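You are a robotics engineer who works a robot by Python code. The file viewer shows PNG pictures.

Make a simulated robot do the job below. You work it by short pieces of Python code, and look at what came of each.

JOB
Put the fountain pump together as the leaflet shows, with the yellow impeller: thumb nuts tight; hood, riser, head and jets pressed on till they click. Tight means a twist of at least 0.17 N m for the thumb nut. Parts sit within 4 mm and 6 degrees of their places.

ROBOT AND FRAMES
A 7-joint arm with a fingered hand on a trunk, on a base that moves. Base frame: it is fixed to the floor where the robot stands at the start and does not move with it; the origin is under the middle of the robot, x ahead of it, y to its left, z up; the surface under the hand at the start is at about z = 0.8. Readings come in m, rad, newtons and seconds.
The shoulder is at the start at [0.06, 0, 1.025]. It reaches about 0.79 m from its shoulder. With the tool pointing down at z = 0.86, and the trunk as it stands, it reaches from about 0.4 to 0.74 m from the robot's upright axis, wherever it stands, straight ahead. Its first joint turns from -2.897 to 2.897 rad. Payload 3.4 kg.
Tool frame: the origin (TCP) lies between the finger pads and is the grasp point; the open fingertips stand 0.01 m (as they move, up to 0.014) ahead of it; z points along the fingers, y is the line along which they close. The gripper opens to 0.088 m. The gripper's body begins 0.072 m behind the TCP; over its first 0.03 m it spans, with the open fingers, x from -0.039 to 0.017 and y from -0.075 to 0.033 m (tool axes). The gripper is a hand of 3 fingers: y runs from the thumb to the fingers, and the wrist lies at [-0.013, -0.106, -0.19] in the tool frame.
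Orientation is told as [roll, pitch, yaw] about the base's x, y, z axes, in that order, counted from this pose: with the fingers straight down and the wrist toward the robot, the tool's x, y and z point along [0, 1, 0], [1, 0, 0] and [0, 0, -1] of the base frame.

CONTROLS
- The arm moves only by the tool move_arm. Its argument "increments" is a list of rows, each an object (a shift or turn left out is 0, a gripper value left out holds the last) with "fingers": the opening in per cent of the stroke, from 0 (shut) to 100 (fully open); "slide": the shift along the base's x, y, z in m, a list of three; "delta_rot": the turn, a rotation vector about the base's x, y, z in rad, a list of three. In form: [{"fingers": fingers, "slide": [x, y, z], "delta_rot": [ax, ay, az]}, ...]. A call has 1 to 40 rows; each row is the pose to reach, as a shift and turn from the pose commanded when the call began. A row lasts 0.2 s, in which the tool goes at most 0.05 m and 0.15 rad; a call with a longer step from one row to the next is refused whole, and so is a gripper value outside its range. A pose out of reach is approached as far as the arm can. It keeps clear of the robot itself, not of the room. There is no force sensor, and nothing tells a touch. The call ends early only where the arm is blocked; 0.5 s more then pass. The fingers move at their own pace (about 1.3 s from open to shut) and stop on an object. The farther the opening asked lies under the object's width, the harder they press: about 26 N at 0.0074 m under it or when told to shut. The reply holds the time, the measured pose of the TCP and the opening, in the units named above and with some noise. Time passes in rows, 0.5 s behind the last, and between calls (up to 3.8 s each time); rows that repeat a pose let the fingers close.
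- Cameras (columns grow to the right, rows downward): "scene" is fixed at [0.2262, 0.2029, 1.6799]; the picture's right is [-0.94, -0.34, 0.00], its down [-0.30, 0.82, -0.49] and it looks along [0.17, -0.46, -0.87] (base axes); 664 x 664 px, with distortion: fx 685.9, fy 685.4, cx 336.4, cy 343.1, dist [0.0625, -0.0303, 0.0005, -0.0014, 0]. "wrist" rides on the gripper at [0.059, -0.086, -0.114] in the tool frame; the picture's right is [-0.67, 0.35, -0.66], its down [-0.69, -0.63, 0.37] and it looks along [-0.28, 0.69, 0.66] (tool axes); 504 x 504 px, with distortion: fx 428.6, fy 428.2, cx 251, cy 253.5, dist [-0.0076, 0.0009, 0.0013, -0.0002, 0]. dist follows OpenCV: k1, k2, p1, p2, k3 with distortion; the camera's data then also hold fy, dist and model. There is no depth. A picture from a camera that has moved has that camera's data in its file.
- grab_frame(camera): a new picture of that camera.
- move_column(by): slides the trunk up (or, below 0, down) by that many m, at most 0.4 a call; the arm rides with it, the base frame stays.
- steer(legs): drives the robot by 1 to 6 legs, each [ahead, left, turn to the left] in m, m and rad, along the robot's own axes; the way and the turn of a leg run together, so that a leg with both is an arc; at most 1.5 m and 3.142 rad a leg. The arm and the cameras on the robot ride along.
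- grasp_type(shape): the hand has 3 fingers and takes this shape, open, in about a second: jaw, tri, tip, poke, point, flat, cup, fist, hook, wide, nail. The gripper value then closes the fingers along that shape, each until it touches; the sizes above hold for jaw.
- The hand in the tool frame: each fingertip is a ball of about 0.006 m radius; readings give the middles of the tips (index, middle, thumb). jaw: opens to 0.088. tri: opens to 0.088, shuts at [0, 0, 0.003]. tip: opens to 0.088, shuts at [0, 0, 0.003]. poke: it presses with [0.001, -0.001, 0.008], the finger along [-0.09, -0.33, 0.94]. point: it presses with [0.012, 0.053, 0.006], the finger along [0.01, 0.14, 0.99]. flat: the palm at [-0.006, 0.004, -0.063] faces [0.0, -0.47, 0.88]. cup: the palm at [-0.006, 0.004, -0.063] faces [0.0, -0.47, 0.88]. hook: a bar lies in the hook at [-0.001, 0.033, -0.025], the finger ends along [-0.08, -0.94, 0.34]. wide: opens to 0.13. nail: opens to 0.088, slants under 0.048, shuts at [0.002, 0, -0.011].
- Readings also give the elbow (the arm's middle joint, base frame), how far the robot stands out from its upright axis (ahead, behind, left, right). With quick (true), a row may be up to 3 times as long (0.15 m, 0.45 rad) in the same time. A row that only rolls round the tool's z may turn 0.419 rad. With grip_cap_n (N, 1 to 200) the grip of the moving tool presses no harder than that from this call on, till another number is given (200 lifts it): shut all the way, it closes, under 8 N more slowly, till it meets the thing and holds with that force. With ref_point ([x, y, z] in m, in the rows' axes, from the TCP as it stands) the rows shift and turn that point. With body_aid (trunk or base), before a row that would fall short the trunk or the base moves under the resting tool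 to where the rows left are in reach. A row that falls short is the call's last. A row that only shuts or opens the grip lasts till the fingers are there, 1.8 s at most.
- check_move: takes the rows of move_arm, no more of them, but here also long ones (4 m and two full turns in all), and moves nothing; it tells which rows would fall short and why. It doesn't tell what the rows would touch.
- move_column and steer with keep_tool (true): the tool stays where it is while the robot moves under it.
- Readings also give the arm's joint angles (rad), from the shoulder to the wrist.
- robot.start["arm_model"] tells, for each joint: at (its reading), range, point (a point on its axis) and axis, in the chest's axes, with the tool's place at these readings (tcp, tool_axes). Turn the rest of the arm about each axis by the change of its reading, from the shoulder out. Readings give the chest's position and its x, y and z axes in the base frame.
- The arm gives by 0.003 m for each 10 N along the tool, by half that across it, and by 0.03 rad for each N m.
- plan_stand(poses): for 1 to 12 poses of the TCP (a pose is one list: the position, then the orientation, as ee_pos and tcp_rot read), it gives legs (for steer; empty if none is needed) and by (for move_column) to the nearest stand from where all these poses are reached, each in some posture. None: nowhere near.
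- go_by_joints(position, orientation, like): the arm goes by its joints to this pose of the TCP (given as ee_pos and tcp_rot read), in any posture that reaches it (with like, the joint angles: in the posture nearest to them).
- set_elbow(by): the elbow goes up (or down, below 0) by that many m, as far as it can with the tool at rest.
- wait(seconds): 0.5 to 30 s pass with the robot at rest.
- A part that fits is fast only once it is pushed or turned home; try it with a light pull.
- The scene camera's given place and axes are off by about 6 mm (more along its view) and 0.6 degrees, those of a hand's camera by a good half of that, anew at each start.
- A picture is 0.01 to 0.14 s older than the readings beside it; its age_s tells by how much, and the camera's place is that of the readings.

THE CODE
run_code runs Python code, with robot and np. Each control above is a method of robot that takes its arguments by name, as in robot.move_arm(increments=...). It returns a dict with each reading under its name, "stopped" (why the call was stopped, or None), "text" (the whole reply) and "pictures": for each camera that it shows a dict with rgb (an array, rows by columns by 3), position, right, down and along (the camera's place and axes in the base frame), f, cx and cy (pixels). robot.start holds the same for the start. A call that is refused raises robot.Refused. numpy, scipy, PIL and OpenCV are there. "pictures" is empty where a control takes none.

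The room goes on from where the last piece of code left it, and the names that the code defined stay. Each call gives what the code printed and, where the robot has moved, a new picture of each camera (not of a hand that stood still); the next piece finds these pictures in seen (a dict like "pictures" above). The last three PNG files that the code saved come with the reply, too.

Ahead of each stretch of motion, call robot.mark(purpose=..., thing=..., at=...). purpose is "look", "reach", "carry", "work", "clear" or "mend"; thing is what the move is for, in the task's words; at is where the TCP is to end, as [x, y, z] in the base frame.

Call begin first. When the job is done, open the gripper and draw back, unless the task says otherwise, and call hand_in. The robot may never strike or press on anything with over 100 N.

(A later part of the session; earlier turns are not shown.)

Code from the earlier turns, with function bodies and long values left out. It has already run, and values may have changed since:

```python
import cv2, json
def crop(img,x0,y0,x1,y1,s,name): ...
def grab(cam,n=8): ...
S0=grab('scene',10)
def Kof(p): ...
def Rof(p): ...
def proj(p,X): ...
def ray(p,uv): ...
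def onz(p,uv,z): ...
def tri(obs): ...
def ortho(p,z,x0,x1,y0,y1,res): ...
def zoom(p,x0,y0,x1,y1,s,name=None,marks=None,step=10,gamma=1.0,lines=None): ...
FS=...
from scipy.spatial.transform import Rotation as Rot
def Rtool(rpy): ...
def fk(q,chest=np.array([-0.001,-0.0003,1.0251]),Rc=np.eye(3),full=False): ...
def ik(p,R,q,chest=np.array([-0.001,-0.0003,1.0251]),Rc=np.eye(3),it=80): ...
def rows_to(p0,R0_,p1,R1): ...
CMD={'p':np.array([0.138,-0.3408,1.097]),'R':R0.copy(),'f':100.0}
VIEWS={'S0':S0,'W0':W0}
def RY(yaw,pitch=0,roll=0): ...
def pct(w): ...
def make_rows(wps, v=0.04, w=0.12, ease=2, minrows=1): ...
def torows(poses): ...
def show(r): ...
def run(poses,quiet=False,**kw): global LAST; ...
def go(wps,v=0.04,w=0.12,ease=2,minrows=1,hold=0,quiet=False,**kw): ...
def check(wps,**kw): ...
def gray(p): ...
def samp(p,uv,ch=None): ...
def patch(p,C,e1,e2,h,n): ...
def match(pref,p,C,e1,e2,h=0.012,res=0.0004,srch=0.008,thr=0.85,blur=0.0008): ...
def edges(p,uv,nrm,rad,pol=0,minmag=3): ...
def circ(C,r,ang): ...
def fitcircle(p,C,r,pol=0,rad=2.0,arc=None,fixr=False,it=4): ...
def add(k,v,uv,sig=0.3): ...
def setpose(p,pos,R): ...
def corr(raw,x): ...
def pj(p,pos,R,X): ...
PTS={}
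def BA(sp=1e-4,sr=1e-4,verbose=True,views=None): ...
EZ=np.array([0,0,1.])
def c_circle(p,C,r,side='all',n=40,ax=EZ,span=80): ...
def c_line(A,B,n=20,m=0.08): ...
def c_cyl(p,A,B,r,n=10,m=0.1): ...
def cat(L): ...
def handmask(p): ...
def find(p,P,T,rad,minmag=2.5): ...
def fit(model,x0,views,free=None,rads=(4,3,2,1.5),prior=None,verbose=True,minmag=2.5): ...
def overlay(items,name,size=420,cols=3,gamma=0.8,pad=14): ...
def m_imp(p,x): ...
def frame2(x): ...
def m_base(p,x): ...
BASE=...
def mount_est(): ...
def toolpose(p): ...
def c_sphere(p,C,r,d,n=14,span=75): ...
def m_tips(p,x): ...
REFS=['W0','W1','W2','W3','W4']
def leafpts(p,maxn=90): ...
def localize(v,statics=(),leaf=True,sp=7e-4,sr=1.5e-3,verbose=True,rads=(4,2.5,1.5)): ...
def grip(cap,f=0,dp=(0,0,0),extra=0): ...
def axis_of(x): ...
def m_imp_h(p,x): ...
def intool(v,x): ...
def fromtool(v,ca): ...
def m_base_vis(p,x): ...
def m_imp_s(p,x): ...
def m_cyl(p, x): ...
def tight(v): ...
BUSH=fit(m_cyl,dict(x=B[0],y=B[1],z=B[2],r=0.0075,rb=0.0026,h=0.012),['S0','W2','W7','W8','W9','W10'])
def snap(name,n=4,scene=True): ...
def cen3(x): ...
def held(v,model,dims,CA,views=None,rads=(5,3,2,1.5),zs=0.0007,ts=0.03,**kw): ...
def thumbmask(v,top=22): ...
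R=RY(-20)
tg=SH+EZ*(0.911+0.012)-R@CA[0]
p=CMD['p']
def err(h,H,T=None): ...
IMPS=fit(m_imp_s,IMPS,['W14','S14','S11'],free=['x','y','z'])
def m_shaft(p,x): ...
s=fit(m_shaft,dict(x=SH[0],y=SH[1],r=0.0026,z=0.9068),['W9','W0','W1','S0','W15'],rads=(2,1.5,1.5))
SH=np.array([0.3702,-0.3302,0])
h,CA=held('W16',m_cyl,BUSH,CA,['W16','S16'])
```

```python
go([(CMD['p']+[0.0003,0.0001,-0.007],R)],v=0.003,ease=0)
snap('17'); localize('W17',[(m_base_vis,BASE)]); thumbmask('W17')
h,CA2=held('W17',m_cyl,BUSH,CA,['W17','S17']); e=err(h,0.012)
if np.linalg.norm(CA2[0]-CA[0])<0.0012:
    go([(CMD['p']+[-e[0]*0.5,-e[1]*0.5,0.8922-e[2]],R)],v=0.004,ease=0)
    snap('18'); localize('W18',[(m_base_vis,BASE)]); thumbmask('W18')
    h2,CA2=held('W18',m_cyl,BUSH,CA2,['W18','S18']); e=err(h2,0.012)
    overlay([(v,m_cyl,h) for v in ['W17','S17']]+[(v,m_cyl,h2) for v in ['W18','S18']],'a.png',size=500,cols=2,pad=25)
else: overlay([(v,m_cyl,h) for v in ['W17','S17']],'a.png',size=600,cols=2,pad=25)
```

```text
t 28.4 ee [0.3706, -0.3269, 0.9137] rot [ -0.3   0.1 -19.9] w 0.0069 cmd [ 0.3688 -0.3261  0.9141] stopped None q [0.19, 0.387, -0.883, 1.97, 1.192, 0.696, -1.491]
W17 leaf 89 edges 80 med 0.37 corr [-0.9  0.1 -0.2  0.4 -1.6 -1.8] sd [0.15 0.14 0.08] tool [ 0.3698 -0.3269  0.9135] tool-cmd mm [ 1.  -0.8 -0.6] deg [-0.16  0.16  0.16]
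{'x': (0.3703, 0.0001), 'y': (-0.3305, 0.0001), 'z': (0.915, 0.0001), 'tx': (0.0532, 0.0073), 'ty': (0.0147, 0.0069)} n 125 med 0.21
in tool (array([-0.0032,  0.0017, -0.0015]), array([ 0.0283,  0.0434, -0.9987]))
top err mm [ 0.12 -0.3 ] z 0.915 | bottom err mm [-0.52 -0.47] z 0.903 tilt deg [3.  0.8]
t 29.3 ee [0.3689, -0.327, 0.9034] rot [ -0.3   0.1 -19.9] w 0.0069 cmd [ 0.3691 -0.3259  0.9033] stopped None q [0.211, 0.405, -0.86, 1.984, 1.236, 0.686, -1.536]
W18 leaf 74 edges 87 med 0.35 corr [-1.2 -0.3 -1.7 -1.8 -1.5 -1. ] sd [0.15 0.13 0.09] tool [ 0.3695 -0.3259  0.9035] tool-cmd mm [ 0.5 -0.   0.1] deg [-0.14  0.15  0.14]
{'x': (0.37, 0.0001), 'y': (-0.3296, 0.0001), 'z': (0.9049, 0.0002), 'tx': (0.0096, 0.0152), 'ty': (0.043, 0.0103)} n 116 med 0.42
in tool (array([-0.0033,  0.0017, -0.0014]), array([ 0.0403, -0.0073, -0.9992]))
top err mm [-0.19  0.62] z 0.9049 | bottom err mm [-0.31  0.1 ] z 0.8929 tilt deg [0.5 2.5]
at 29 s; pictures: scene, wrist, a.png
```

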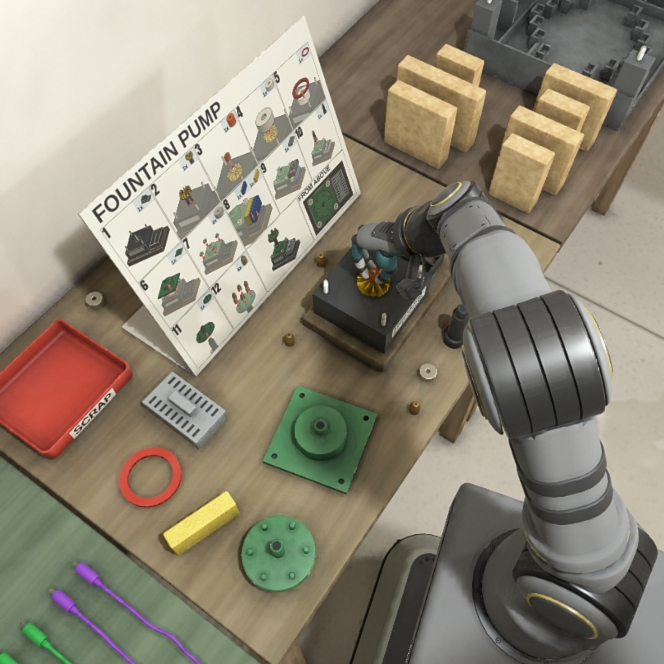

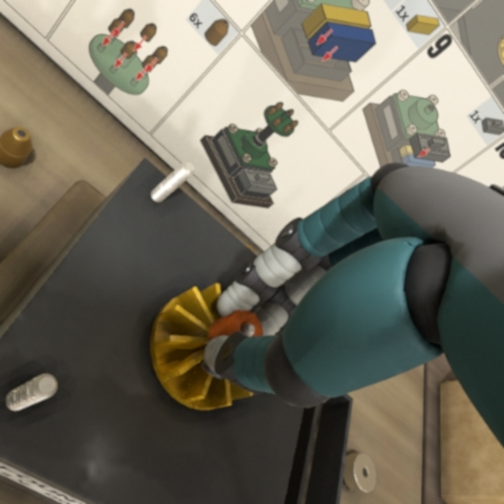

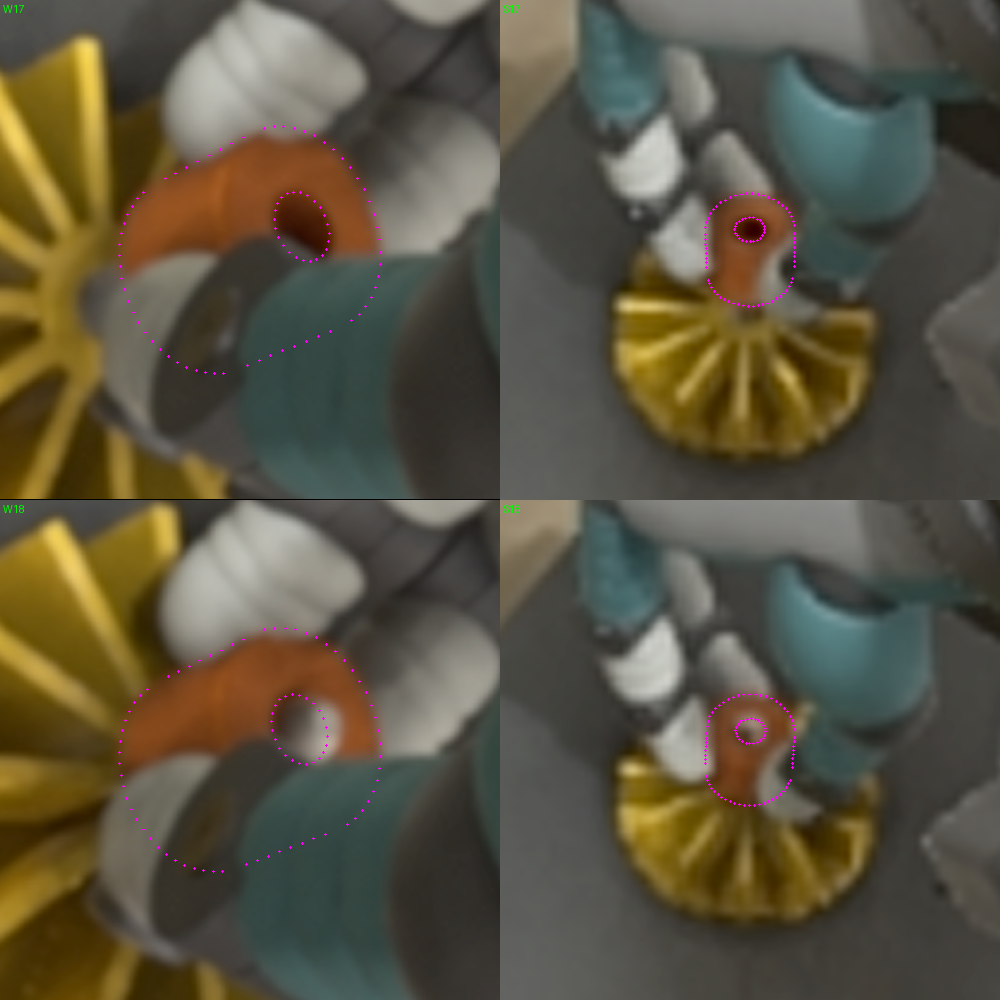

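```python
REFS+=['W14','W18']
X=onz(S0,FS['cup'],0.828); print(X)
CUP=fit(m_cyl,dict(x=X[0],y=X[1],z=0.828,r=0.028,rb=0.0085,h=0.028),['S0','W0','W1'],prior={'z':(0.828,0.01)})
def m_box(p,x):
    F=frame2(x); a,b,z=x['la']/2,x['lb']/2,x['z']; z0=z-x['h']; cs=[(a,b),(a,-b),(-a,-b),(-a,b)]
    T=[F(*c,z) for c in cs]; Bm=[F(*c,z0) for c in cs]; C=F(0,0,z); L=[]; vis=[]
    for i in range(4):
        j=(i+1)%4; mid=(T[i]+T[j])/2; vis.append(((mid-C)@(p['position']-mid))>0)
    for i in range(4):
        j=(i+1)%4; n=18 if i%2==(1 if a>b else 0) else 8
        L.append(c_line(T[i],T[j],n)); L.append(c_line(Bm[i],Bm[j],n) if vis[i] else c_line(T[i],T[j],n))
        L.append(c_line(T[i],Bm[i],5,0.2) if (vis[i] or vis[i-1]) else c_line(T[i],T[j],5))
    return L
a,b=PTS['blue1'],PTS['blue2']; print(a,b); d=(b-a); d[2]=0; d/=np.linalg.norm(d); n=np.array([d[1],-d[0],0]); c=(a+b)/2+n*0.009
BLUE=fit(m_box,dict(x=c[0],y=c[1],z=0.841,a=np.arctan2(d[1],d[0]),la=0.086,lb=0.018,h=0.041),['S0','W0'])
ys=[onz(S0,uv,0.84) for uv in [(162.5,533.5),(226.5,490),(235,502.5),(171.5,547.5)]]; print(ys); c=np.mean(ys,0); d=ys[1]-ys[0]
YEL=fit(m_box,dict(x=c[0],y=c[1],z=0.84,a=np.arctan2(d[1],d[0]),la=0.086,lb=0.018,h=0.04),['S0'],prior={'z':(BLUE['z'],0.0003),'h':(BLUE['h'],0.001)})
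def m_ring(p,x):
    c=cen3(x); a=axis_of(x)
    return [c_circle(p,c,x['r'],'far',ax=a,n=30,span=85),c_circle(p,c-a*x['h'],x['r'],'near',ax=a,n=30,span=75),c_circle(p,c,x['rb'],'near',ax=a,n=30,span=85),c_circle(p,c-a*x['h'],x['rb'],'far',ax=a,n=30,span=75)]
X=onz(S0,(150.3,476.3),0.803)
RING=fit(m_ring,dict(x=X[0],y=X[1],z=0.803,r=0.04,rb=0.029,h=0.003),['S0'],free=['x','y','r','rb','h'])
def m_cover(p,x):
    # z: plate top
    F=frame2(x); h=x['hp']; z=x['z']; s=x['s']; cs=[(h,h),(h,-h),(-h,-h),(-h,h)]
    a=axis_of(x); Rm=Rot.from_rotvec(np.cross(EZ,a)).as_matrix(); O=F(0,0,z); G=lambda u,v,w: O+Rm@(F(u,v,z+w)-O)
    L=[]
    for i in range(4):
        A,Bq=G(*cs[i],0),G(*cs[(i+1)%4],0); L.append(c_line(A,Bq,20))
    for u,v in[(1,1),(1,-1),(-1,-1),(-1,1)]: L.append(c_circle(p,G(u*s,v*s,0),x['rh'],n=14,ax=a))
    L+=[c_circle(p,G(0,0,x['hd']),x['rd'],'near',ax=a,n=24),c_circle(p,G(0,0,0),x['rd'],'near',ax=a,n=24,span=70),c_circle(p,G(0,0,x['hn']),x['rn0'],ax=a,n=16)]
    return L
hs=[onz(S0,FS['covh%d'%i],0.805) for i in (1,2,3,4)]; c=np.mean(hs,0); d=hs[0]-hs[3]; print(hs,PTS['covtop'],PTS['covh1'])
d=(hs[0]+hs[1]-hs[2]-hs[3]); 
COV=fit(m_cover,dict(x=c[0],y=c[1],z=0.805,a=np.arctan2(d[1],d[0])+np.pi/2,hp=0.06,s=0.048,rh=0.0038,hd=0.027,rd=0.034,hn=0.042,rn0=0.005),['S0','W0','W1'])
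overlay([('S0',m_cyl,CUP),('W0',m_box,BLUE),('S0',m_box,BLUE),('S0',m_box,YEL),('S0',m_ring,RING),('S0',m_cover,COV),('W0',m_cover,COV),('W1',m_cyl,CUP)],'a.png',size=450)
```

```text
[ 0.2559 -0.503   0.828 ]
{'x': (0.256, 0.0001), 'y': (-0.5073, 0.0002), 'z': (0.8227, 0.0004), 'r': (0.0285, 0.0001), 'rb': (0.0088, 0.0001), 'h': (0.0207, 0.0004)} n 135 med 0.15
[ 0.2261 -0.3796  0.8424] [ 0.1979 -0.462   0.8446]
{'x': (0.2022, 0.0001), 'y': (-0.4185, 0.0001), 'z': (0.8419, 0.0002), 'a': (-1.8845, 0.0016), 'la': (0.0893, 0.0002), 'lb': (0.0218, 0.0001), 'h': (0.0397, 0.0002)} n 220 med 0.13
[array([0.4956, 0.0814, 0.84  ]), array([0.4462, 0.0062, 0.84  ]), array([0.4296, 0.0169, 0.84  ]), array([0.4778, 0.0925, 0.84  ])]
{'x': (0.4615, 0.0001), 'y': (0.0502, 0.0001), 'z': (0.8419, 0.0003), 'a': (-2.1566, 0.002), 'la': (0.0899, 0.0001), 'lb': (0.0217, 0.0001), 'h': (0.0392, 0.0004)} n 126 med 0.08
{'x': (0.5587, 0.0001), 'y': (0.0145, 0.0001), 'r': (0.0398, 0.0001), 'rb': (0.0295, 0.0001), 'h': (0.0, 0.0007)} n 120 med 0.06
[array([ 0.4147, -0.163 ,  0.805 ]), array([ 0.3186, -0.1616,  0.805 ]), array([ 0.3198, -0.0654,  0.805 ]), array([ 0.416 , -0.0669,  0.805 ])] [ 0.3682 -0.1144  0.8479] [ 0.4142 -0.162   0.8081]
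{'x': (0.367, 0.0001), 'y': (-0.1133, 0.0), 'z': (0.8075, 0.0001), 'a': (-0.0118, 0.0009), 'hp': (0.0598, 0.0), 's': (0.048, 0.0001), 'rh': (0.0037, 0.0001), 'hd': (0.0262, 0.0003), 'rd': (0.0345, 0.0001), 'hn': (0.0405, 0.0003), 'rn0': (0.0052, 0.0001)} n 293 med 0.11
at 29 s; pictures: a.png
```

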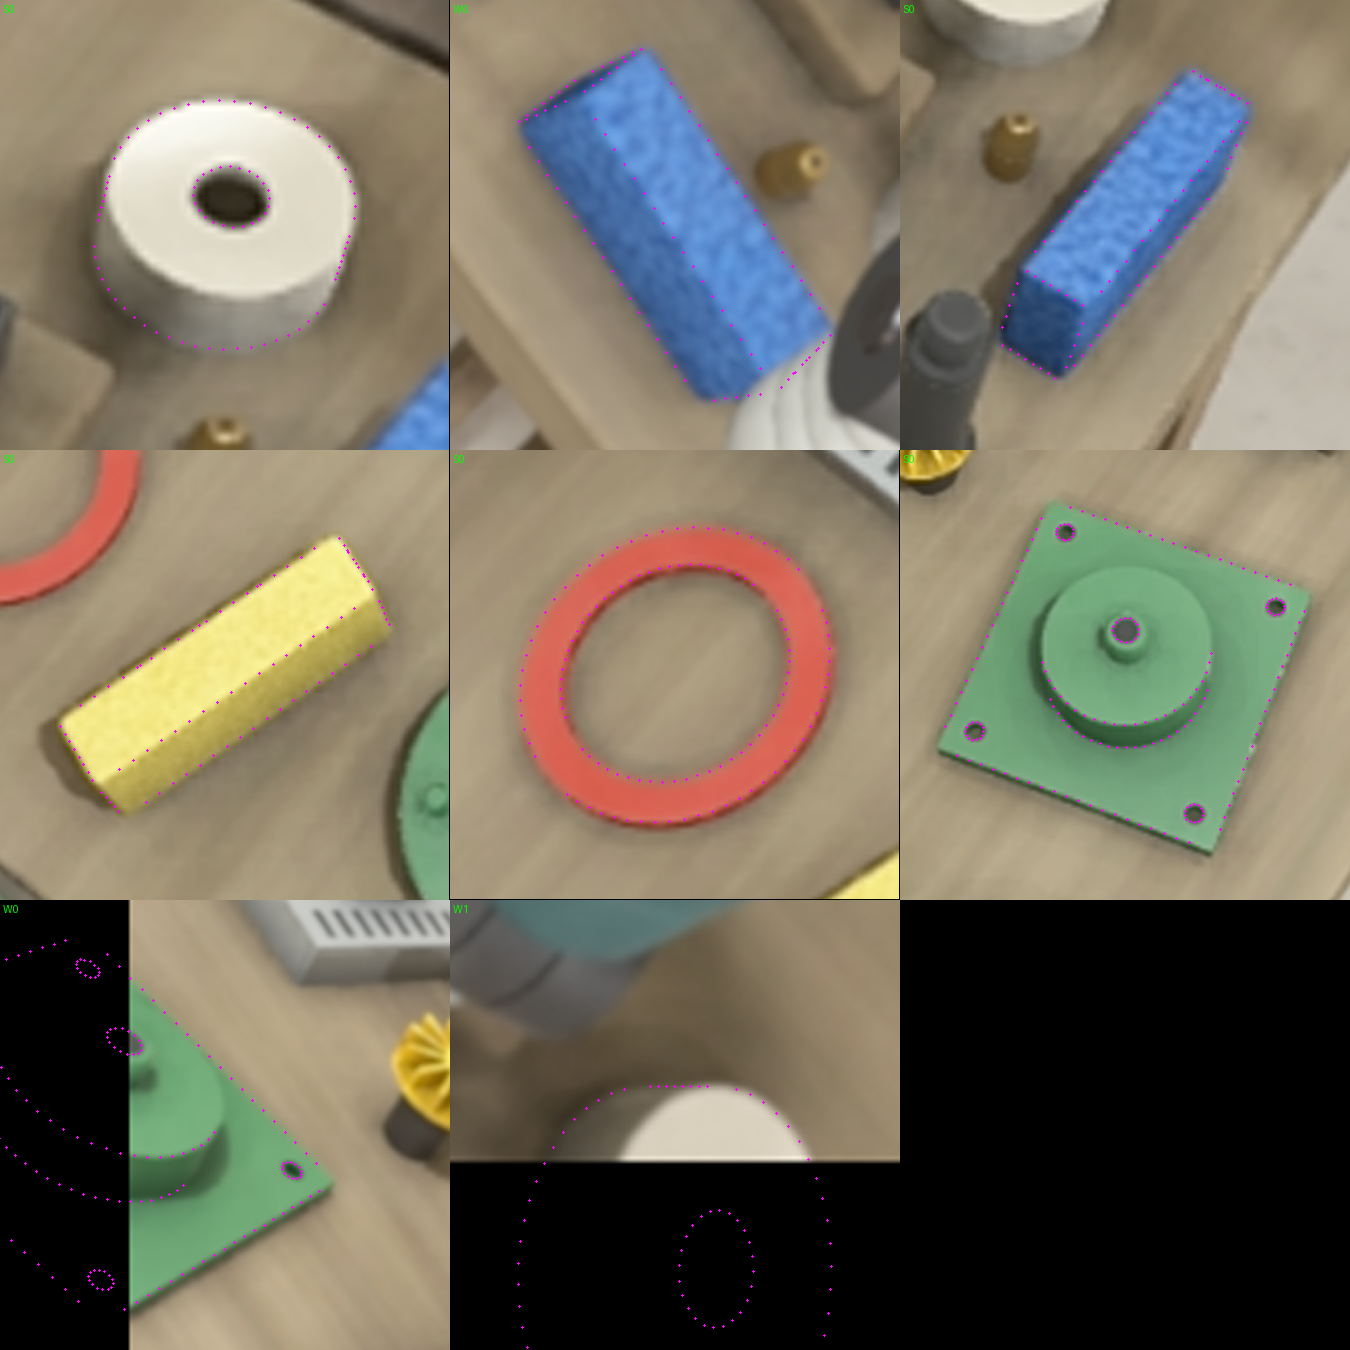

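```python
p=CMD['p'].copy()
robot.mark(purpose='clear',thing='orange bush',at=[float(p[0]),float(p[1]),0.94])
run([(p+[0,0,-0.0007],R,0),(p+[0,0,-0.0007],R,28)])
robot.mark(purpose='reach',thing='white cup',at=[CUP['x'],CUP['y'],0.819])
go([(p+[0,0,0.035],R,34),((0.31,-0.41,0.95),R,62),((0.275,-0.465,0.925),R,76)]); snap('19')
go([((CUP['x']+0.001,CUP['y']+0.002,0.862),R,84)]); snap('20')
localize('W19',[(m_base_vis,BASE)]); localize('W20',[])
zoom(VIEWS['W19'],0,0,504,504,2,'a.png',step=20); zoom(VIEWS['S20'],320,220,430,330,8,'b.png')
```

```text
t 30.7 ee [0.3697, -0.3245, 0.9031] rot [ -0.3   0.1 -19.9] w 0.025 cmd [ 0.3691 -0.3259  0.9026] stopped None q [0.211, 0.403, -0.859, 1.988, 1.237, 0.684, -1.539]
t 33.3 ee [0.2752, -0.4662, 0.9246] rot [ -0.3   0.1 -19.9] w 0.0676 cmd [ 0.275 -0.465  0.925] stopped None q [0.724, 0.714, -0.846, 1.504, 1.264, 1.11, -1.623]
t 34.3 ee [0.2563, -0.5054, 0.8596] rot [ -0.3   0.2 -19.9] w 0.0739 cmd [ 0.257  -0.5053  0.862 ] stopped None q [0.906, 0.923, -0.744, 1.344, 1.363, 1.101, -1.714]
W19 leaf 18 edges 41 med 0.46 corr [-0.   0.2 -0.1  0.4 -0.5  0.5] sd [0.32 0.3  0.25] tool [ 0.2749 -0.4665  0.9257] tool-cmd mm [-0.1 -1.5  0.7] deg [-0.19  0.26  0.15]
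W20 leaf 0 edges 0 med None corr [0. 0. 0. 0. 0. 0.] sd [0.7 0.7 0.7] tool [ 0.257  -0.5058  0.8609] tool-cmd mm [ 0.  -0.5 -1.1] deg [-0.17  0.26  0.17]
at 34 s; pictures: scene, wrist, a.png, b.png
```

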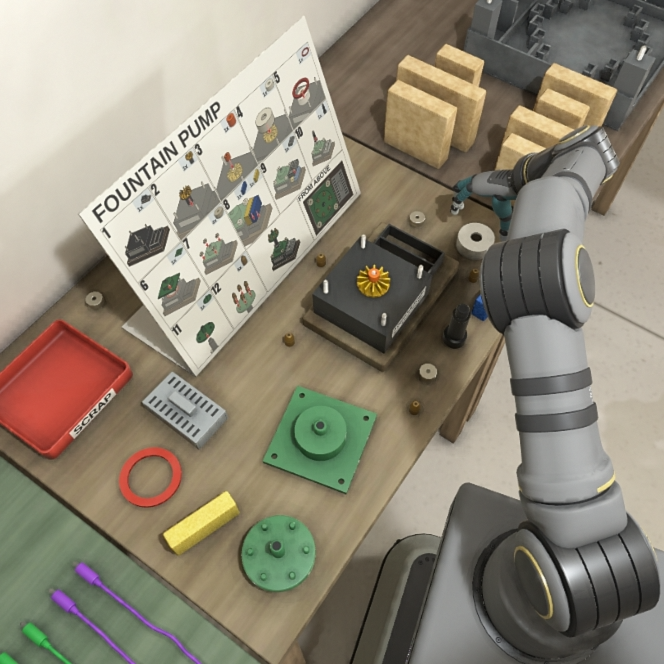

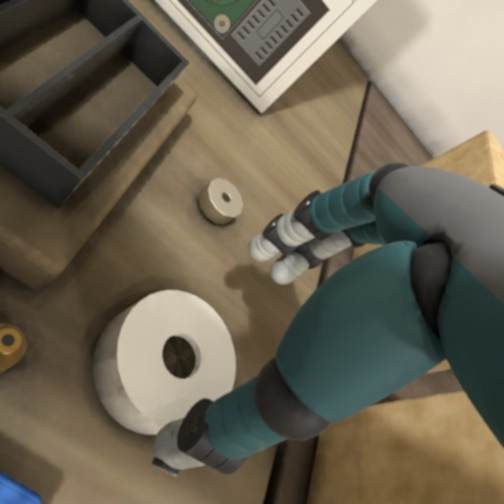

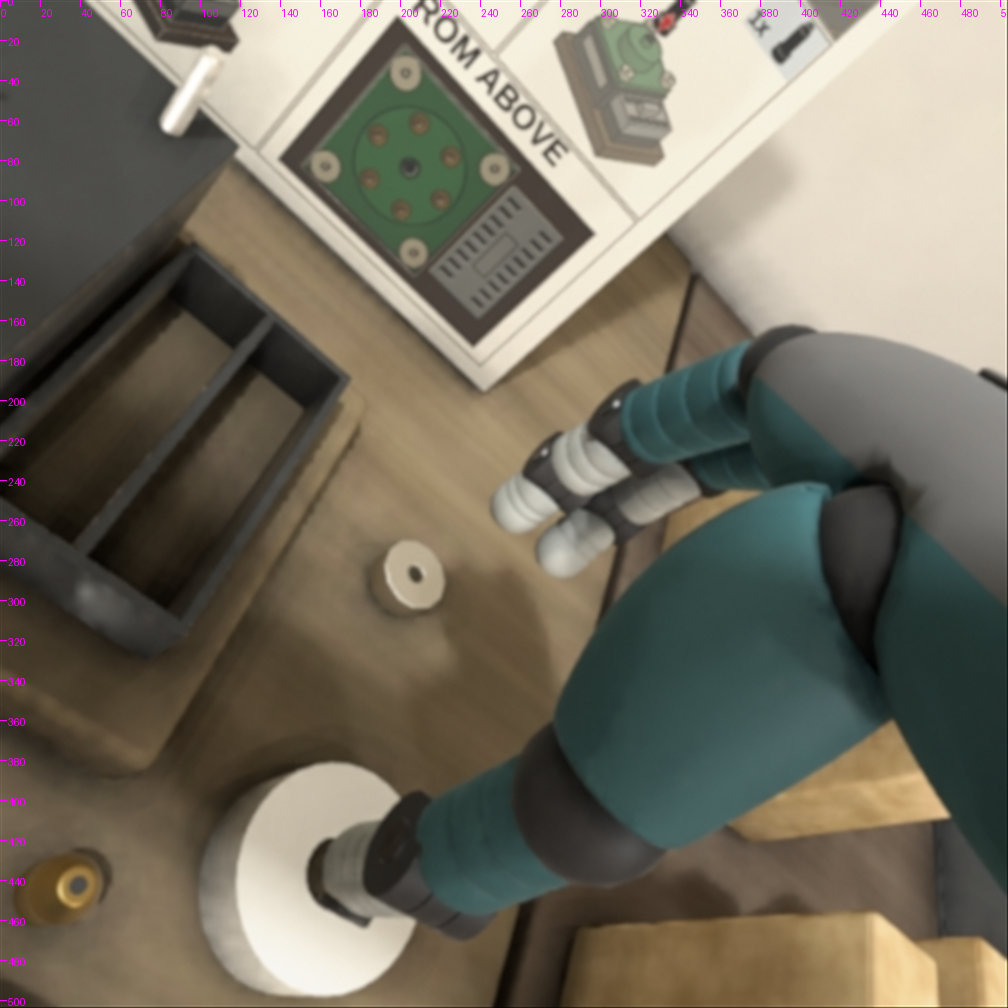

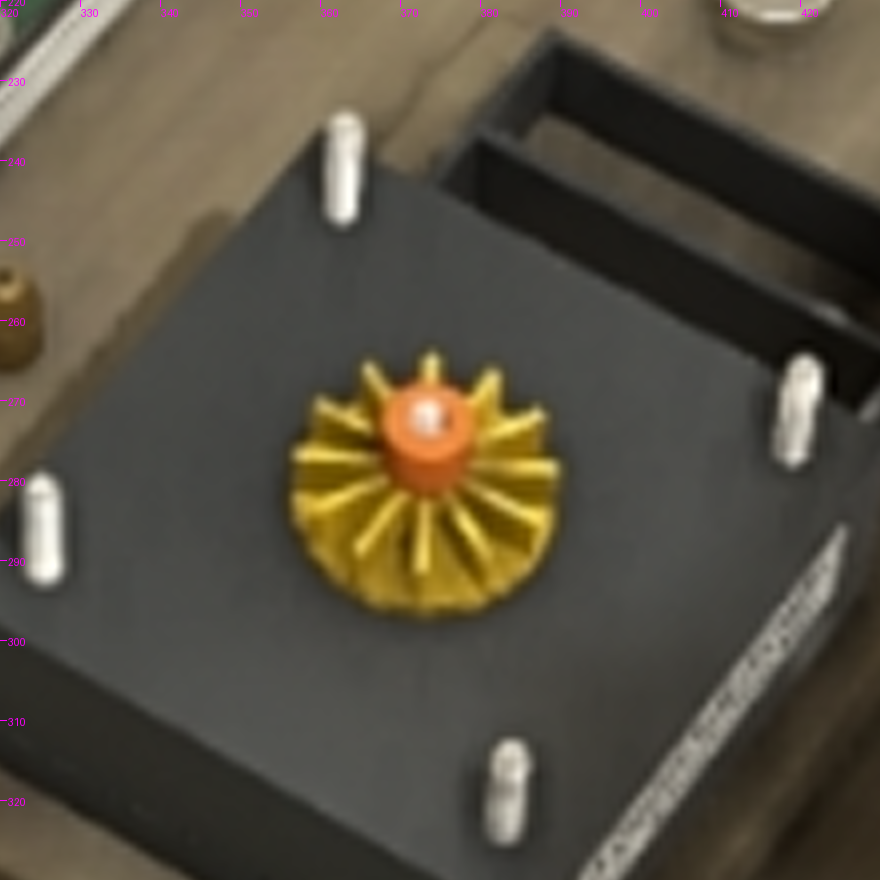

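```python
def m_cup(p,x): return m_cyl(p,x)+[c_circle(p,cen3(x),x['r'],'near',ax=axis_of(x),n=24,span=70)]
for v in ['W19','W20']: thumbmask(v,top=26)
CUP=fit(m_cup,CUP,['S0','W0','W1','W19'])
X=PTS['nutB']
NUTB=fit(m_cup,dict(x=X[0],y=X[1],z=X[2],r=0.0128,rb=0.003,h=0.013),['S0','W0','W7','W8','W14','W16','W18','W19'])
localize('W20',[(m_cup,CUP),(m_cup,NUTB)],leaf=False)
overlay([(v,m_cup,CUP) for v in ['S0','W19','W20']]+[(v,m_cup,NUTB) for v in ['S0','W19','W20']],'a.png')
g=np.array([CUP['x'],CUP['y'],CUP['z']-0.0095+0.0035])+R@np.array([0.0018,-0.0003,0]); print(g)
go([((g[0],g[1],0.838),R,84),(g,R,80)],v=0.018); snap('21'); thumbmask('W21',26)
localize('W21',[(m_cup,CUP),(m_cup,NUTB)],leaf=False); CA=intool('W21',CUP); print(CA)
```

```text
{'x': (0.2557, 0.0001), 'y': (-0.5092, 0.0002), 'z': (0.8206, 0.0003), 'r': (0.029, 0.0), 'rb': (0.0092, 0.0001), 'h': (0.0213, 0.0002)} n 261 med 0.27
{'x': (0.3561, 0.0), 'y': (-0.5208, 0.0001), 'z': (0.8137, 0.0001), 'r': (0.0125, 0.0), 'rb': (0.0027, 0.0), 'h': (0.0092, 0.0001)} n 727 med 0.22
W20 leaf 0 edges 199 med 0.43 corr [-0.5  1.  -1.4 -2.2  0.5  0.2] sd [0.25 0.24 0.16] tool [ 0.2556 -0.505   0.8611] tool-cmd mm [-1.3  0.3 -0.9] deg [-0.14  0.18  0.26]
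[ 0.256  -0.5075  0.8146]
t 35.6 ee [0.2569, -0.5062, 0.8123] rot [ -0.3   0.1 -19.9] w 0.0723 cmd [ 0.256  -0.5075  0.8146] stopped None q [0.929, 1.021, -0.709, 1.337, 1.447, 1.056, -1.798]
W21 leaf 0 edges 185 med 0.64 corr [ 0.6  1.  -1.3 -3.8 -2.3 -0.9] sd [0.19 0.19 0.24] tool [ 0.255  -0.5067  0.8139] tool-cmd mm [-1.   0.7 -0.7] deg [-0.08  0.07  0.2 ]
(array([-0.0021,  0.0015, -0.0067]), array([-0.0017, -0.0006, -1.    ]))
at 36 s; pictures: scene, wrist, a.png
```

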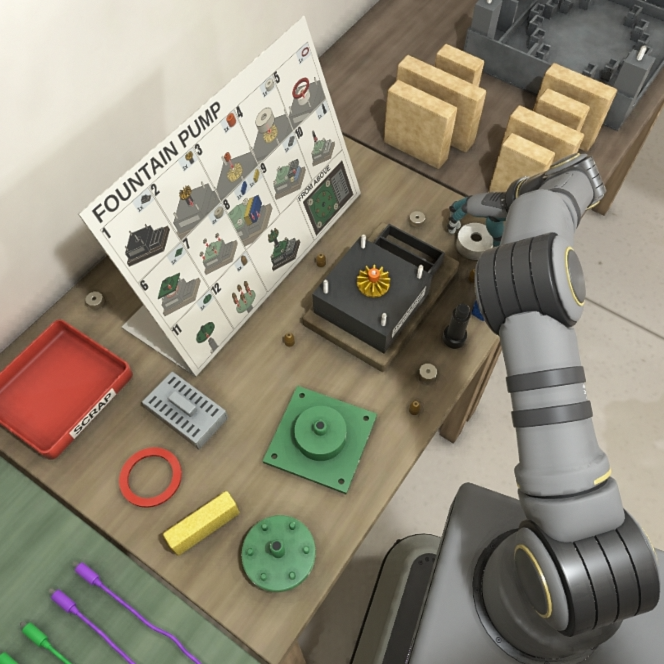

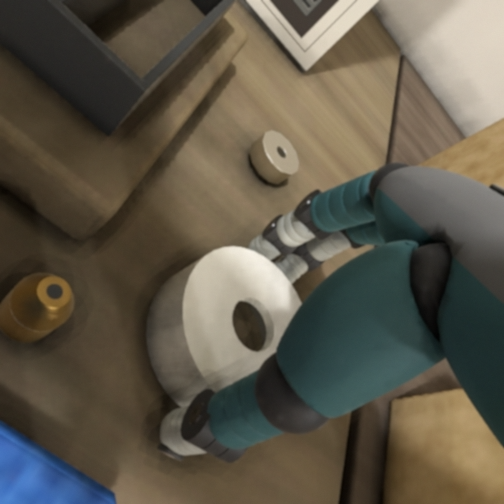

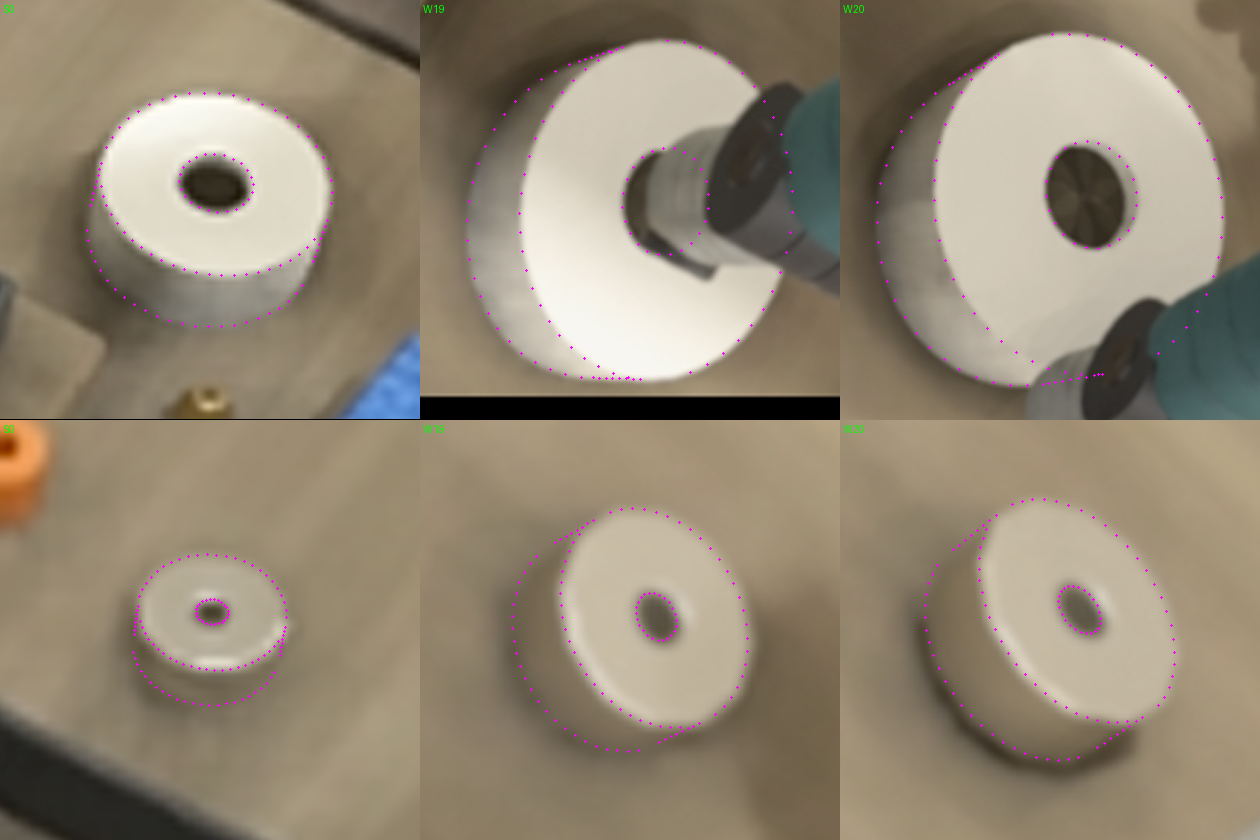

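```python
grip(12,dp=R@np.array([0,0.001,0])); snap('22'); thumbmask('W22',26)
localize('W22',[(m_cup,NUTB)],leaf=False)
h,CA=held('W22',m_cup,CUP,(CA[0]-[0,0.001,0],CA[1]))
if LAST['gripper_width']>0.045:
    tg=SH+EZ*(0.911+CUP['h'])-R@CA[0]
    robot.mark(purpose='carry',thing='white cup',at=[float(tg[0]),float(tg[1]),0.89])
    p=CMD['p']
    go([(p+[0.002,0.003,0.06],R),((0.29,-0.46,0.935),R),((tg[0]-0.012,tg[1]-0.02,0.943),R),(tg,R)],v=0.035)
    snap('23'); thumbmask('W23',26)
    localize('W23',[(m_base_vis,BASE)])
    h,CA=held('W23',m_cup,CUP,CA,['W23','S23']); e=err(h,CUP['h'])
    overlay([(v,m_cup,h) for v in ['W23','S23']],'a.png',size=600,cols=2,pad=25)
```

```text
t 37.4 ee [0.2574, -0.5065, 0.8132] rot [ -0.3   0.1 -19.9] w 0.0497 cmd [ 0.257  -0.5078  0.8146] stopped None q [0.927, 1.023, -0.709, 1.332, 1.447, 1.054, -1.791]
tips [[0.0053, 0.0306, 0.0024], [-0.0084, 0.0297, 0.0032], [0.0008, -0.032, 0.0026]]
W22 leaf 0 edges 109 med 0.41 corr [ 0.3 -0.8 -0.2 -0.4  0.1  0.1] sd [0.29 0.31 0.53] tool [ 0.2583 -0.508   0.8137] tool-cmd mm [ 1.3 -0.2 -0.9] deg [-0.09  0.25  0.11]
{'x': (0.2585, 0.0001), 'y': (-0.5093, 0.0001), 'z': (0.8216, 0.0002), 'tx': (0.0116, 0.0031), 'ty': (0.0007, 0.002)} n 74 med 0.24
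in tool (array([-0.0012,  0.0007, -0.0079]), array([ 0.0017,  0.007 , -1.    ]))
t 40.1 ee [0.3697, -0.3289, 0.9249] rot [ -0.3   0.1 -19.9] w 0.0485 cmd [ 0.37   -0.3289  0.9244] stopped None q [0.159, 0.377, -0.927, 1.948, 1.15, 0.723, -1.445]
W23 leaf 90 edges 58 med 0.34 corr [-1.5  1.  -0.7  0.2 -0.1 -0.7] sd [0.16 0.17 0.08] tool [ 0.3694 -0.3299  0.9263] tool-cmd mm [-0.6 -1.   1.9] deg [-0.2   0.18  0.07]
{'x': (0.3697, 0.0001), 'y': (-0.3312, 0.0001), 'z': (0.9343, 0.0001), 'tx': (0.0158, 0.0033), 'ty': (-0.012, 0.0027)} n 173 med 0.34
in tool (array([-0.0011,  0.0007, -0.008 ]), array([-0.0103,  0.0172, -0.9998]))
top err mm [-0.53 -0.95] z 0.9343 | bottom err mm [-0.86 -0.7 ] z 0.913 tilt deg [ 0.9 -0.7]
at 40 s; pictures: scene, wrist, a.png
```

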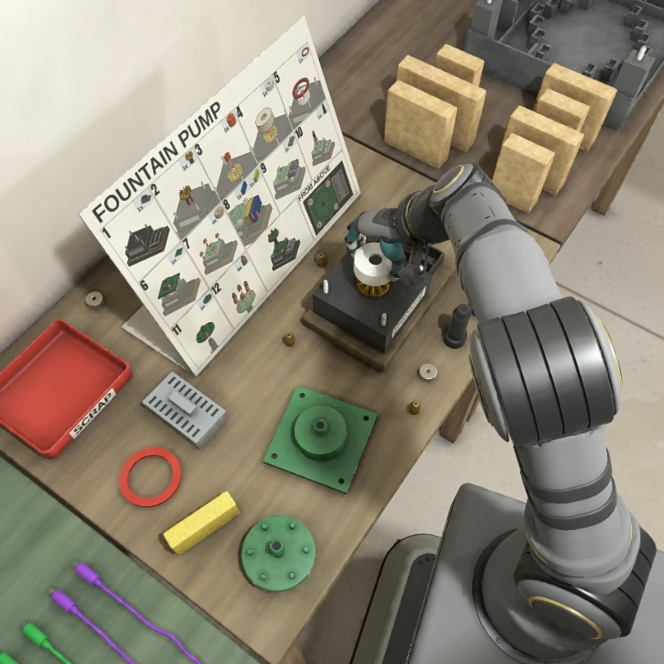

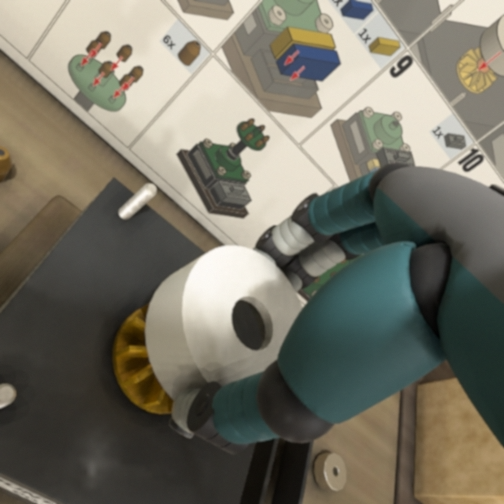

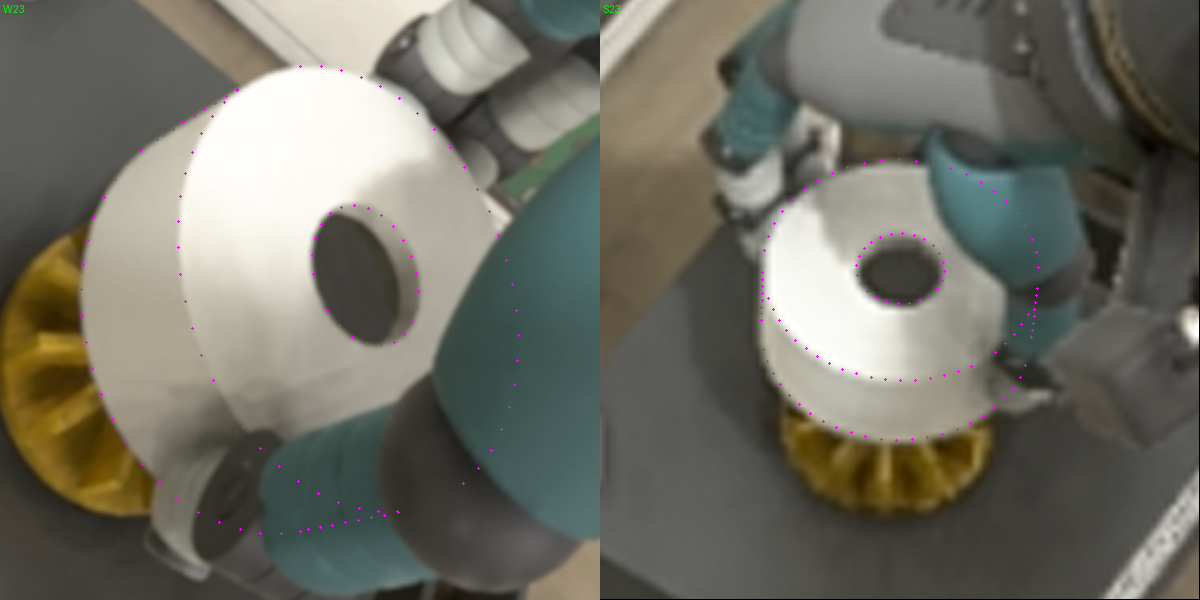

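```python
p=CMD['p']
go([(p+[0.0007,0.0008,-0.012],R),(p+[0.0007,0.0008,-0.0245],R)],v=0.008,ease=1)
snap('24'); thumbmask('W24',26); localize('W24',[(m_base_vis,BASE)])
h,CA2=held('W24',m_cup,CUP,CA,['W24','S24']); e=err(h,CUP['h'])
overlay([(v,m_cup,h) for v in ['W24','S24']],'a.png',size=500,cols=2,pad=25)
if np.linalg.norm(CA2[0]-CA[0])<0.0012:
    et=cen3(h)-SH; d=-(et+e)/2
    go([(CMD['p']+[d[0],d[1],-0.003],R),(CMD['p']+[d[0],d[1],0.8752-e[2]],R)],v=0.005,ease=1)
    snap('25'); thumbmask('W25',26); localize('W25',[(m_base_vis,BASE)])
    h,CA2=held('W25',m_cup,CUP,CA,['W25','S25']); e=err(h,CUP['h'])
    overlay([(v,m_cup,h) for v in ['W25','S25']],'b.png',size=500,cols=2,pad=25)
```

```text
t 41.4 ee [0.3703, -0.3271, 0.9012] rot [ -0.5   0.1 -19.9] w 0.0485 cmd [ 0.3707 -0.3281  0.8999] stopped None q [0.206, 0.417, -0.867, 1.981, 1.253, 0.691, -1.548]
W24 leaf 73 edges 86 med 0.36 corr [-0.6 -0.4  0.1  0.2 -1.1 -0.9] sd [0.15 0.13 0.09] tool [ 0.3699 -0.3273  0.9018] tool-cmd mm [-0.8  0.8  1.8] deg [-0.27  0.12  0.16]
{'x': (0.3707, 0.0001), 'y': (-0.3271, 0.0001), 'z': (0.9099, 0.0001), 'tx': (0.0568, 0.0035), 'ty': (0.1089, 0.003)} n 174 med 0.29
in tool (array([ 0.0004,  0.0006, -0.0082]), array([ 0.1157,  0.016 , -0.9932]))
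top err mm [0.46 3.11] z 0.9099 | bottom err mm [-0.74  0.81] z 0.8888 tilt deg [3.3 6.2]
at 41 s; pictures: scene, wrist, a.png
```

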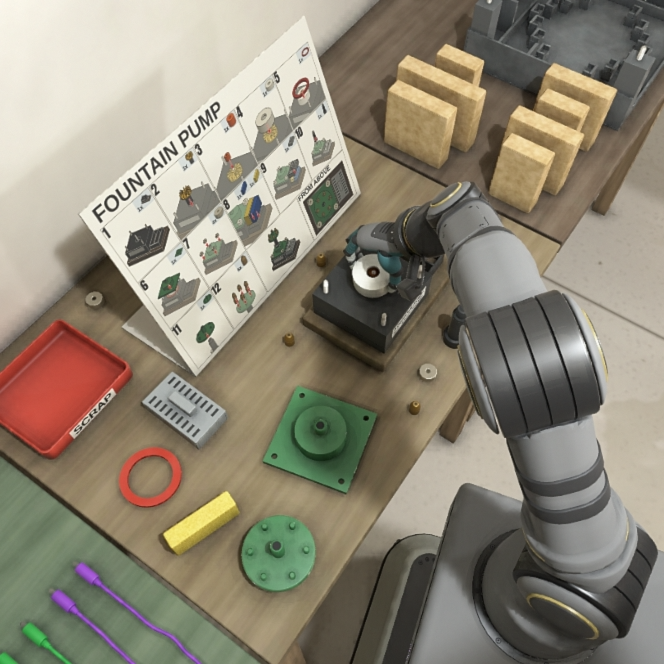

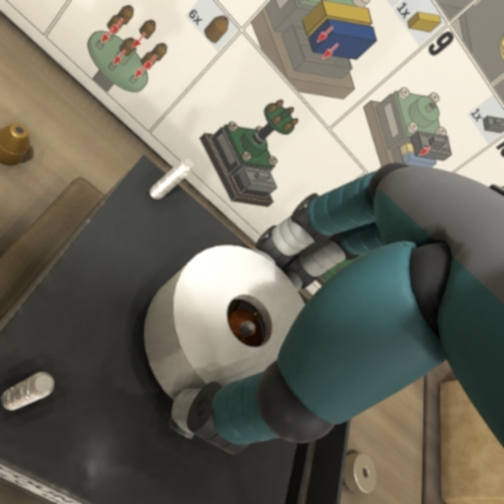

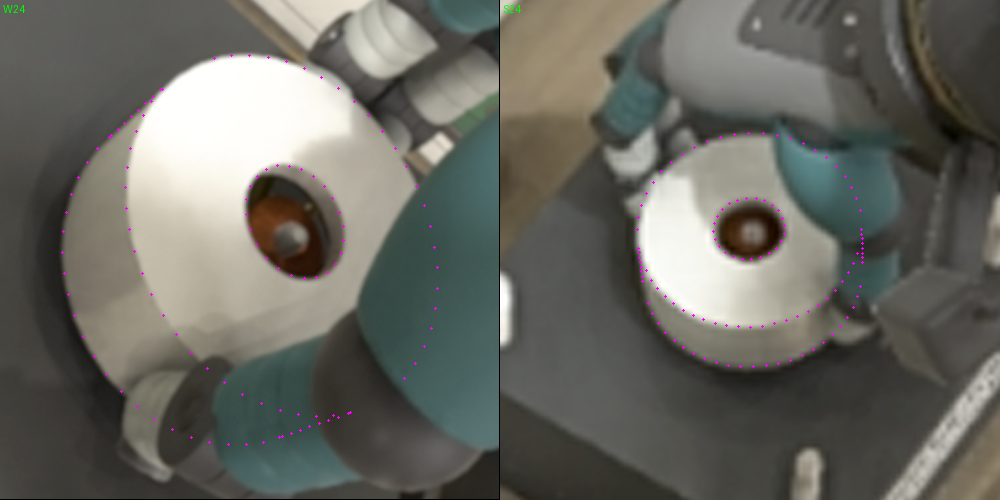

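```python
robot.mark(purpose='mend',thing='white cup',at=[0.370,-0.329,0.889])
go([(CMD['p']+[0,-0.0005,0.003],R),(CMD['p']+[0,-0.0016,0.0045],R)],v=0.003,ease=0)
snap('25'); thumbmask('W25',26); localize('W25',[(m_base_vis,BASE)])
h,CA=held('W25',m_cup,CUP,CA2,['W25','S25'],rads=(8,5,3,2,1.5),ts=0.2); e=err(h,CUP['h'])
overlay([(v,m_cup,h) for v in ['W25','S25']],'b.png',size=500,cols=2,pad=25)
```

```text
t 42.2 ee [0.3698, -0.3289, 0.9033] rot [ -0.3   0.2 -19.9] w 0.0481 cmd [ 0.3707 -0.3297  0.9044] stopped None q [0.206, 0.417, -0.874, 1.969, 1.237, 0.7, -1.531]
W25 leaf 77 edges 81 med 0.39 corr [-0.8 -0.4 -0.7 -0.2 -1.  -1.7] sd [0.16 0.14 0.09] tool [ 0.3701 -0.3287  0.9044] tool-cmd mm [-0.5  1.   0. ] deg [-0.09  0.15  0.13]
{'x': (0.3702, 0.0001), 'y': (-0.3299, 0.0001), 'z': (0.9127, 0.0001), 'tx': (0.0219, 0.0032), 'ty': (-0.0081, 0.0025)} n 172 med 0.26
in tool (array([-0.0011,  0.0005, -0.0083]), array([-0.0026,  0.0215, -0.9998]))
top err mm [0.04 0.32] z 0.9127 | bottom err mm [-0.42  0.49] z 0.8914 tilt deg [ 1.3 -0.5]
at 42 s; pictures: scene, wrist, b.png
```

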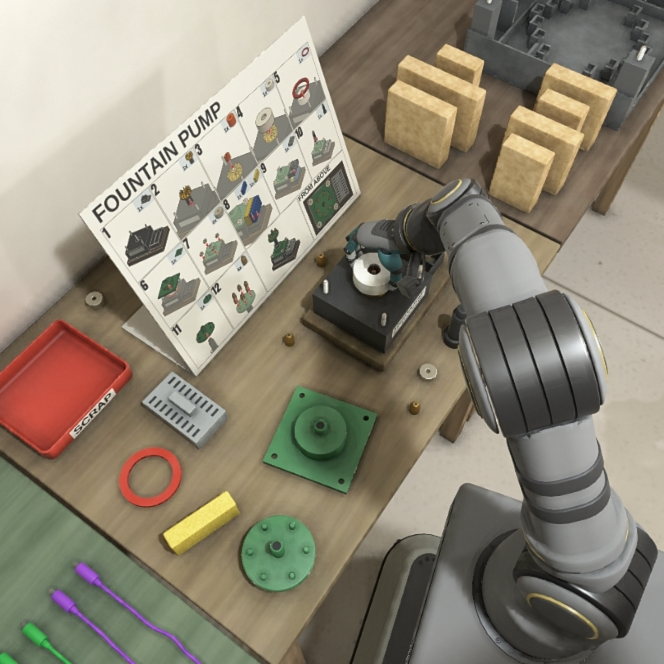

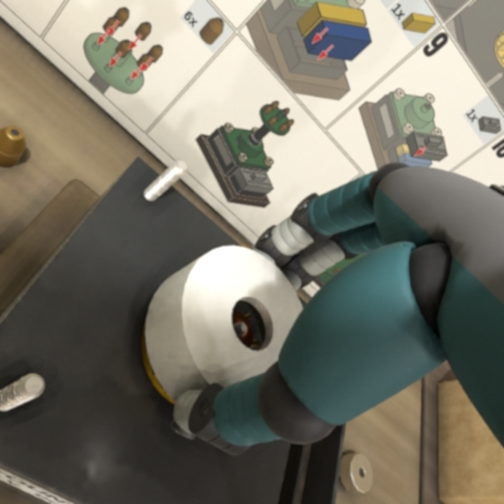

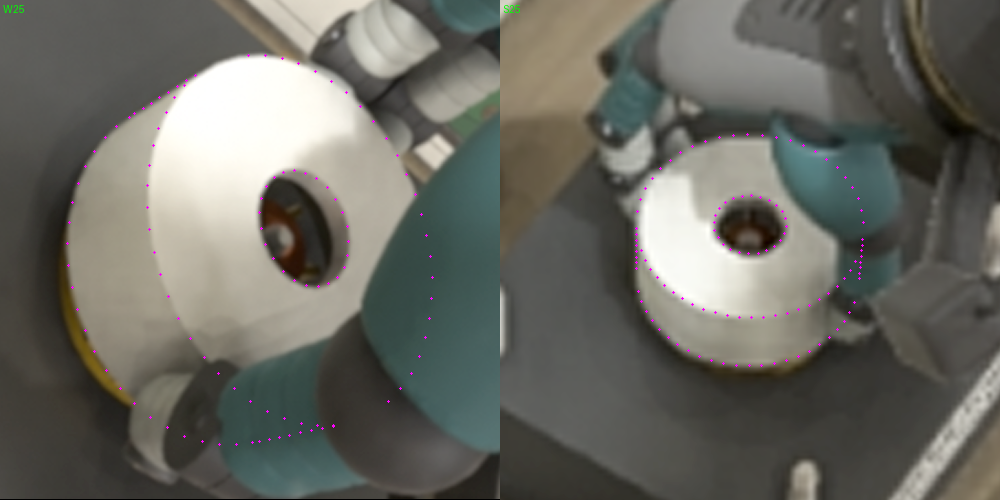

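```python
robot.mark(purpose='carry',thing='white cup',at=[0.370,-0.329,0.888])
go([(CMD['p']+[0,-0.0006,-0.001],R),(CMD['p']+[0,-0.0006,-0.0055],R)],v=0.003,ease=0)
snap('26'); thumbmask('W26',26); localize('W26',[(m_base_vis,BASE)])
h,CA2=held('W26',m_cup,CUP,CA,['W26','S26'],rads=(8,5,3,2,1.5),ts=0.2); e=err(h,CUP['h'])
overlay([(v,m_cup,h) for v in ['W26','S26']],'a.png',size=500,cols=2,pad=25)
if np.linalg.norm(CA2[0]-CA[0])<0.0008 and np.linalg.norm(CA2[1]-CA[1])<0.04:
    et=cen3(h)-SH; d=-(et+e)/2
    go([(CMD['p']+[d[0],d[1],-0.003],R),(CMD['p']+[d[0],d[1],0.8750-e[2]],R)],v=0.004,ease=0)
    snap('27'); thumbmask('W27',26); localize('W27',[(m_base_vis,BASE)])
    h,CA2=held('W27',m_cup,CUP,CA,['W27','S27'],rads=(8,5,3,2,1.5),ts=0.2); e=err(h,CUP['h'])
    overlay([(v,m_cup,h) for v in ['W27','S27']],'b.png',size=500,cols=2,pad=25)
```

```text
t 43.0 ee [0.3711, -0.3314, 0.8983] rot [ -0.3   0.2 -19.9] w 0.0481 cmd [ 0.3707 -0.3303  0.8989] stopped None q [0.222, 0.435, -0.859, 1.967, 1.262, 0.698, -1.552]
W26 leaf 66 edges 81 med 0.41 corr [ 0.1  0.4 -0.9 -0.7  0.3 -1.2] sd [0.15 0.12 0.08] tool [ 0.3705 -0.3301  0.8991] tool-cmd mm [-0.1  0.2  0.2] deg [-0.15  0.19  0.17]
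{'x': (0.3707, 0.0001), 'y': (-0.3311, 0.0001), 'z': (0.9074, 0.0001), 'tx': (0.0211, 0.0033), 'ty': (-0.0101, 0.0028)} n 172 med 0.23
in tool (array([-0.0009,  0.0004, -0.0083]), array([-0.0059,  0.021 , -0.9998]))
top err mm [ 0.48 -0.86] z 0.9074 | bottom err mm [ 0.04 -0.64] z 0.8862 tilt deg [ 1.2 -0.6]
t 43.9 ee [0.3721, -0.3298, 0.8874] rot [ -0.3   0.1 -19.9] w 0.0481 cmd [ 0.3704 -0.3295  0.8878] stopped None q [0.241, 0.456, -0.834, 1.976, 1.306, 0.688, -1.593]
W27 leaf 58 edges 75 med 0.38 corr [-0.   0.8 -0.3 -1.  -2.2 -1.7] sd [0.14 0.12 0.09] tool [ 0.3714 -0.3294  0.889 ] tool-cmd mm [1.  0.1 1.3] deg [-0.16  0.12  0.1 ]
{'x': (0.3714, 0.0001), 'y': (-0.3305, 0.0001), 'z': (0.8974, 0.0001), 'tx': (0.0204, 0.0031), 'ty': (-0.0054, 0.0022)} n 168 med 0.21
in tool (array([-0.001 ,  0.0004, -0.0084]), array([-0.0015,  0.02  , -0.9998]))
top err mm [ 1.21 -0.27] z 0.8974 | bottom err mm [ 0.78 -0.15] z 0.8761 tilt deg [ 1.2 -0.3]
at 44 s; pictures: scene, wrist, a.png, b.png
```

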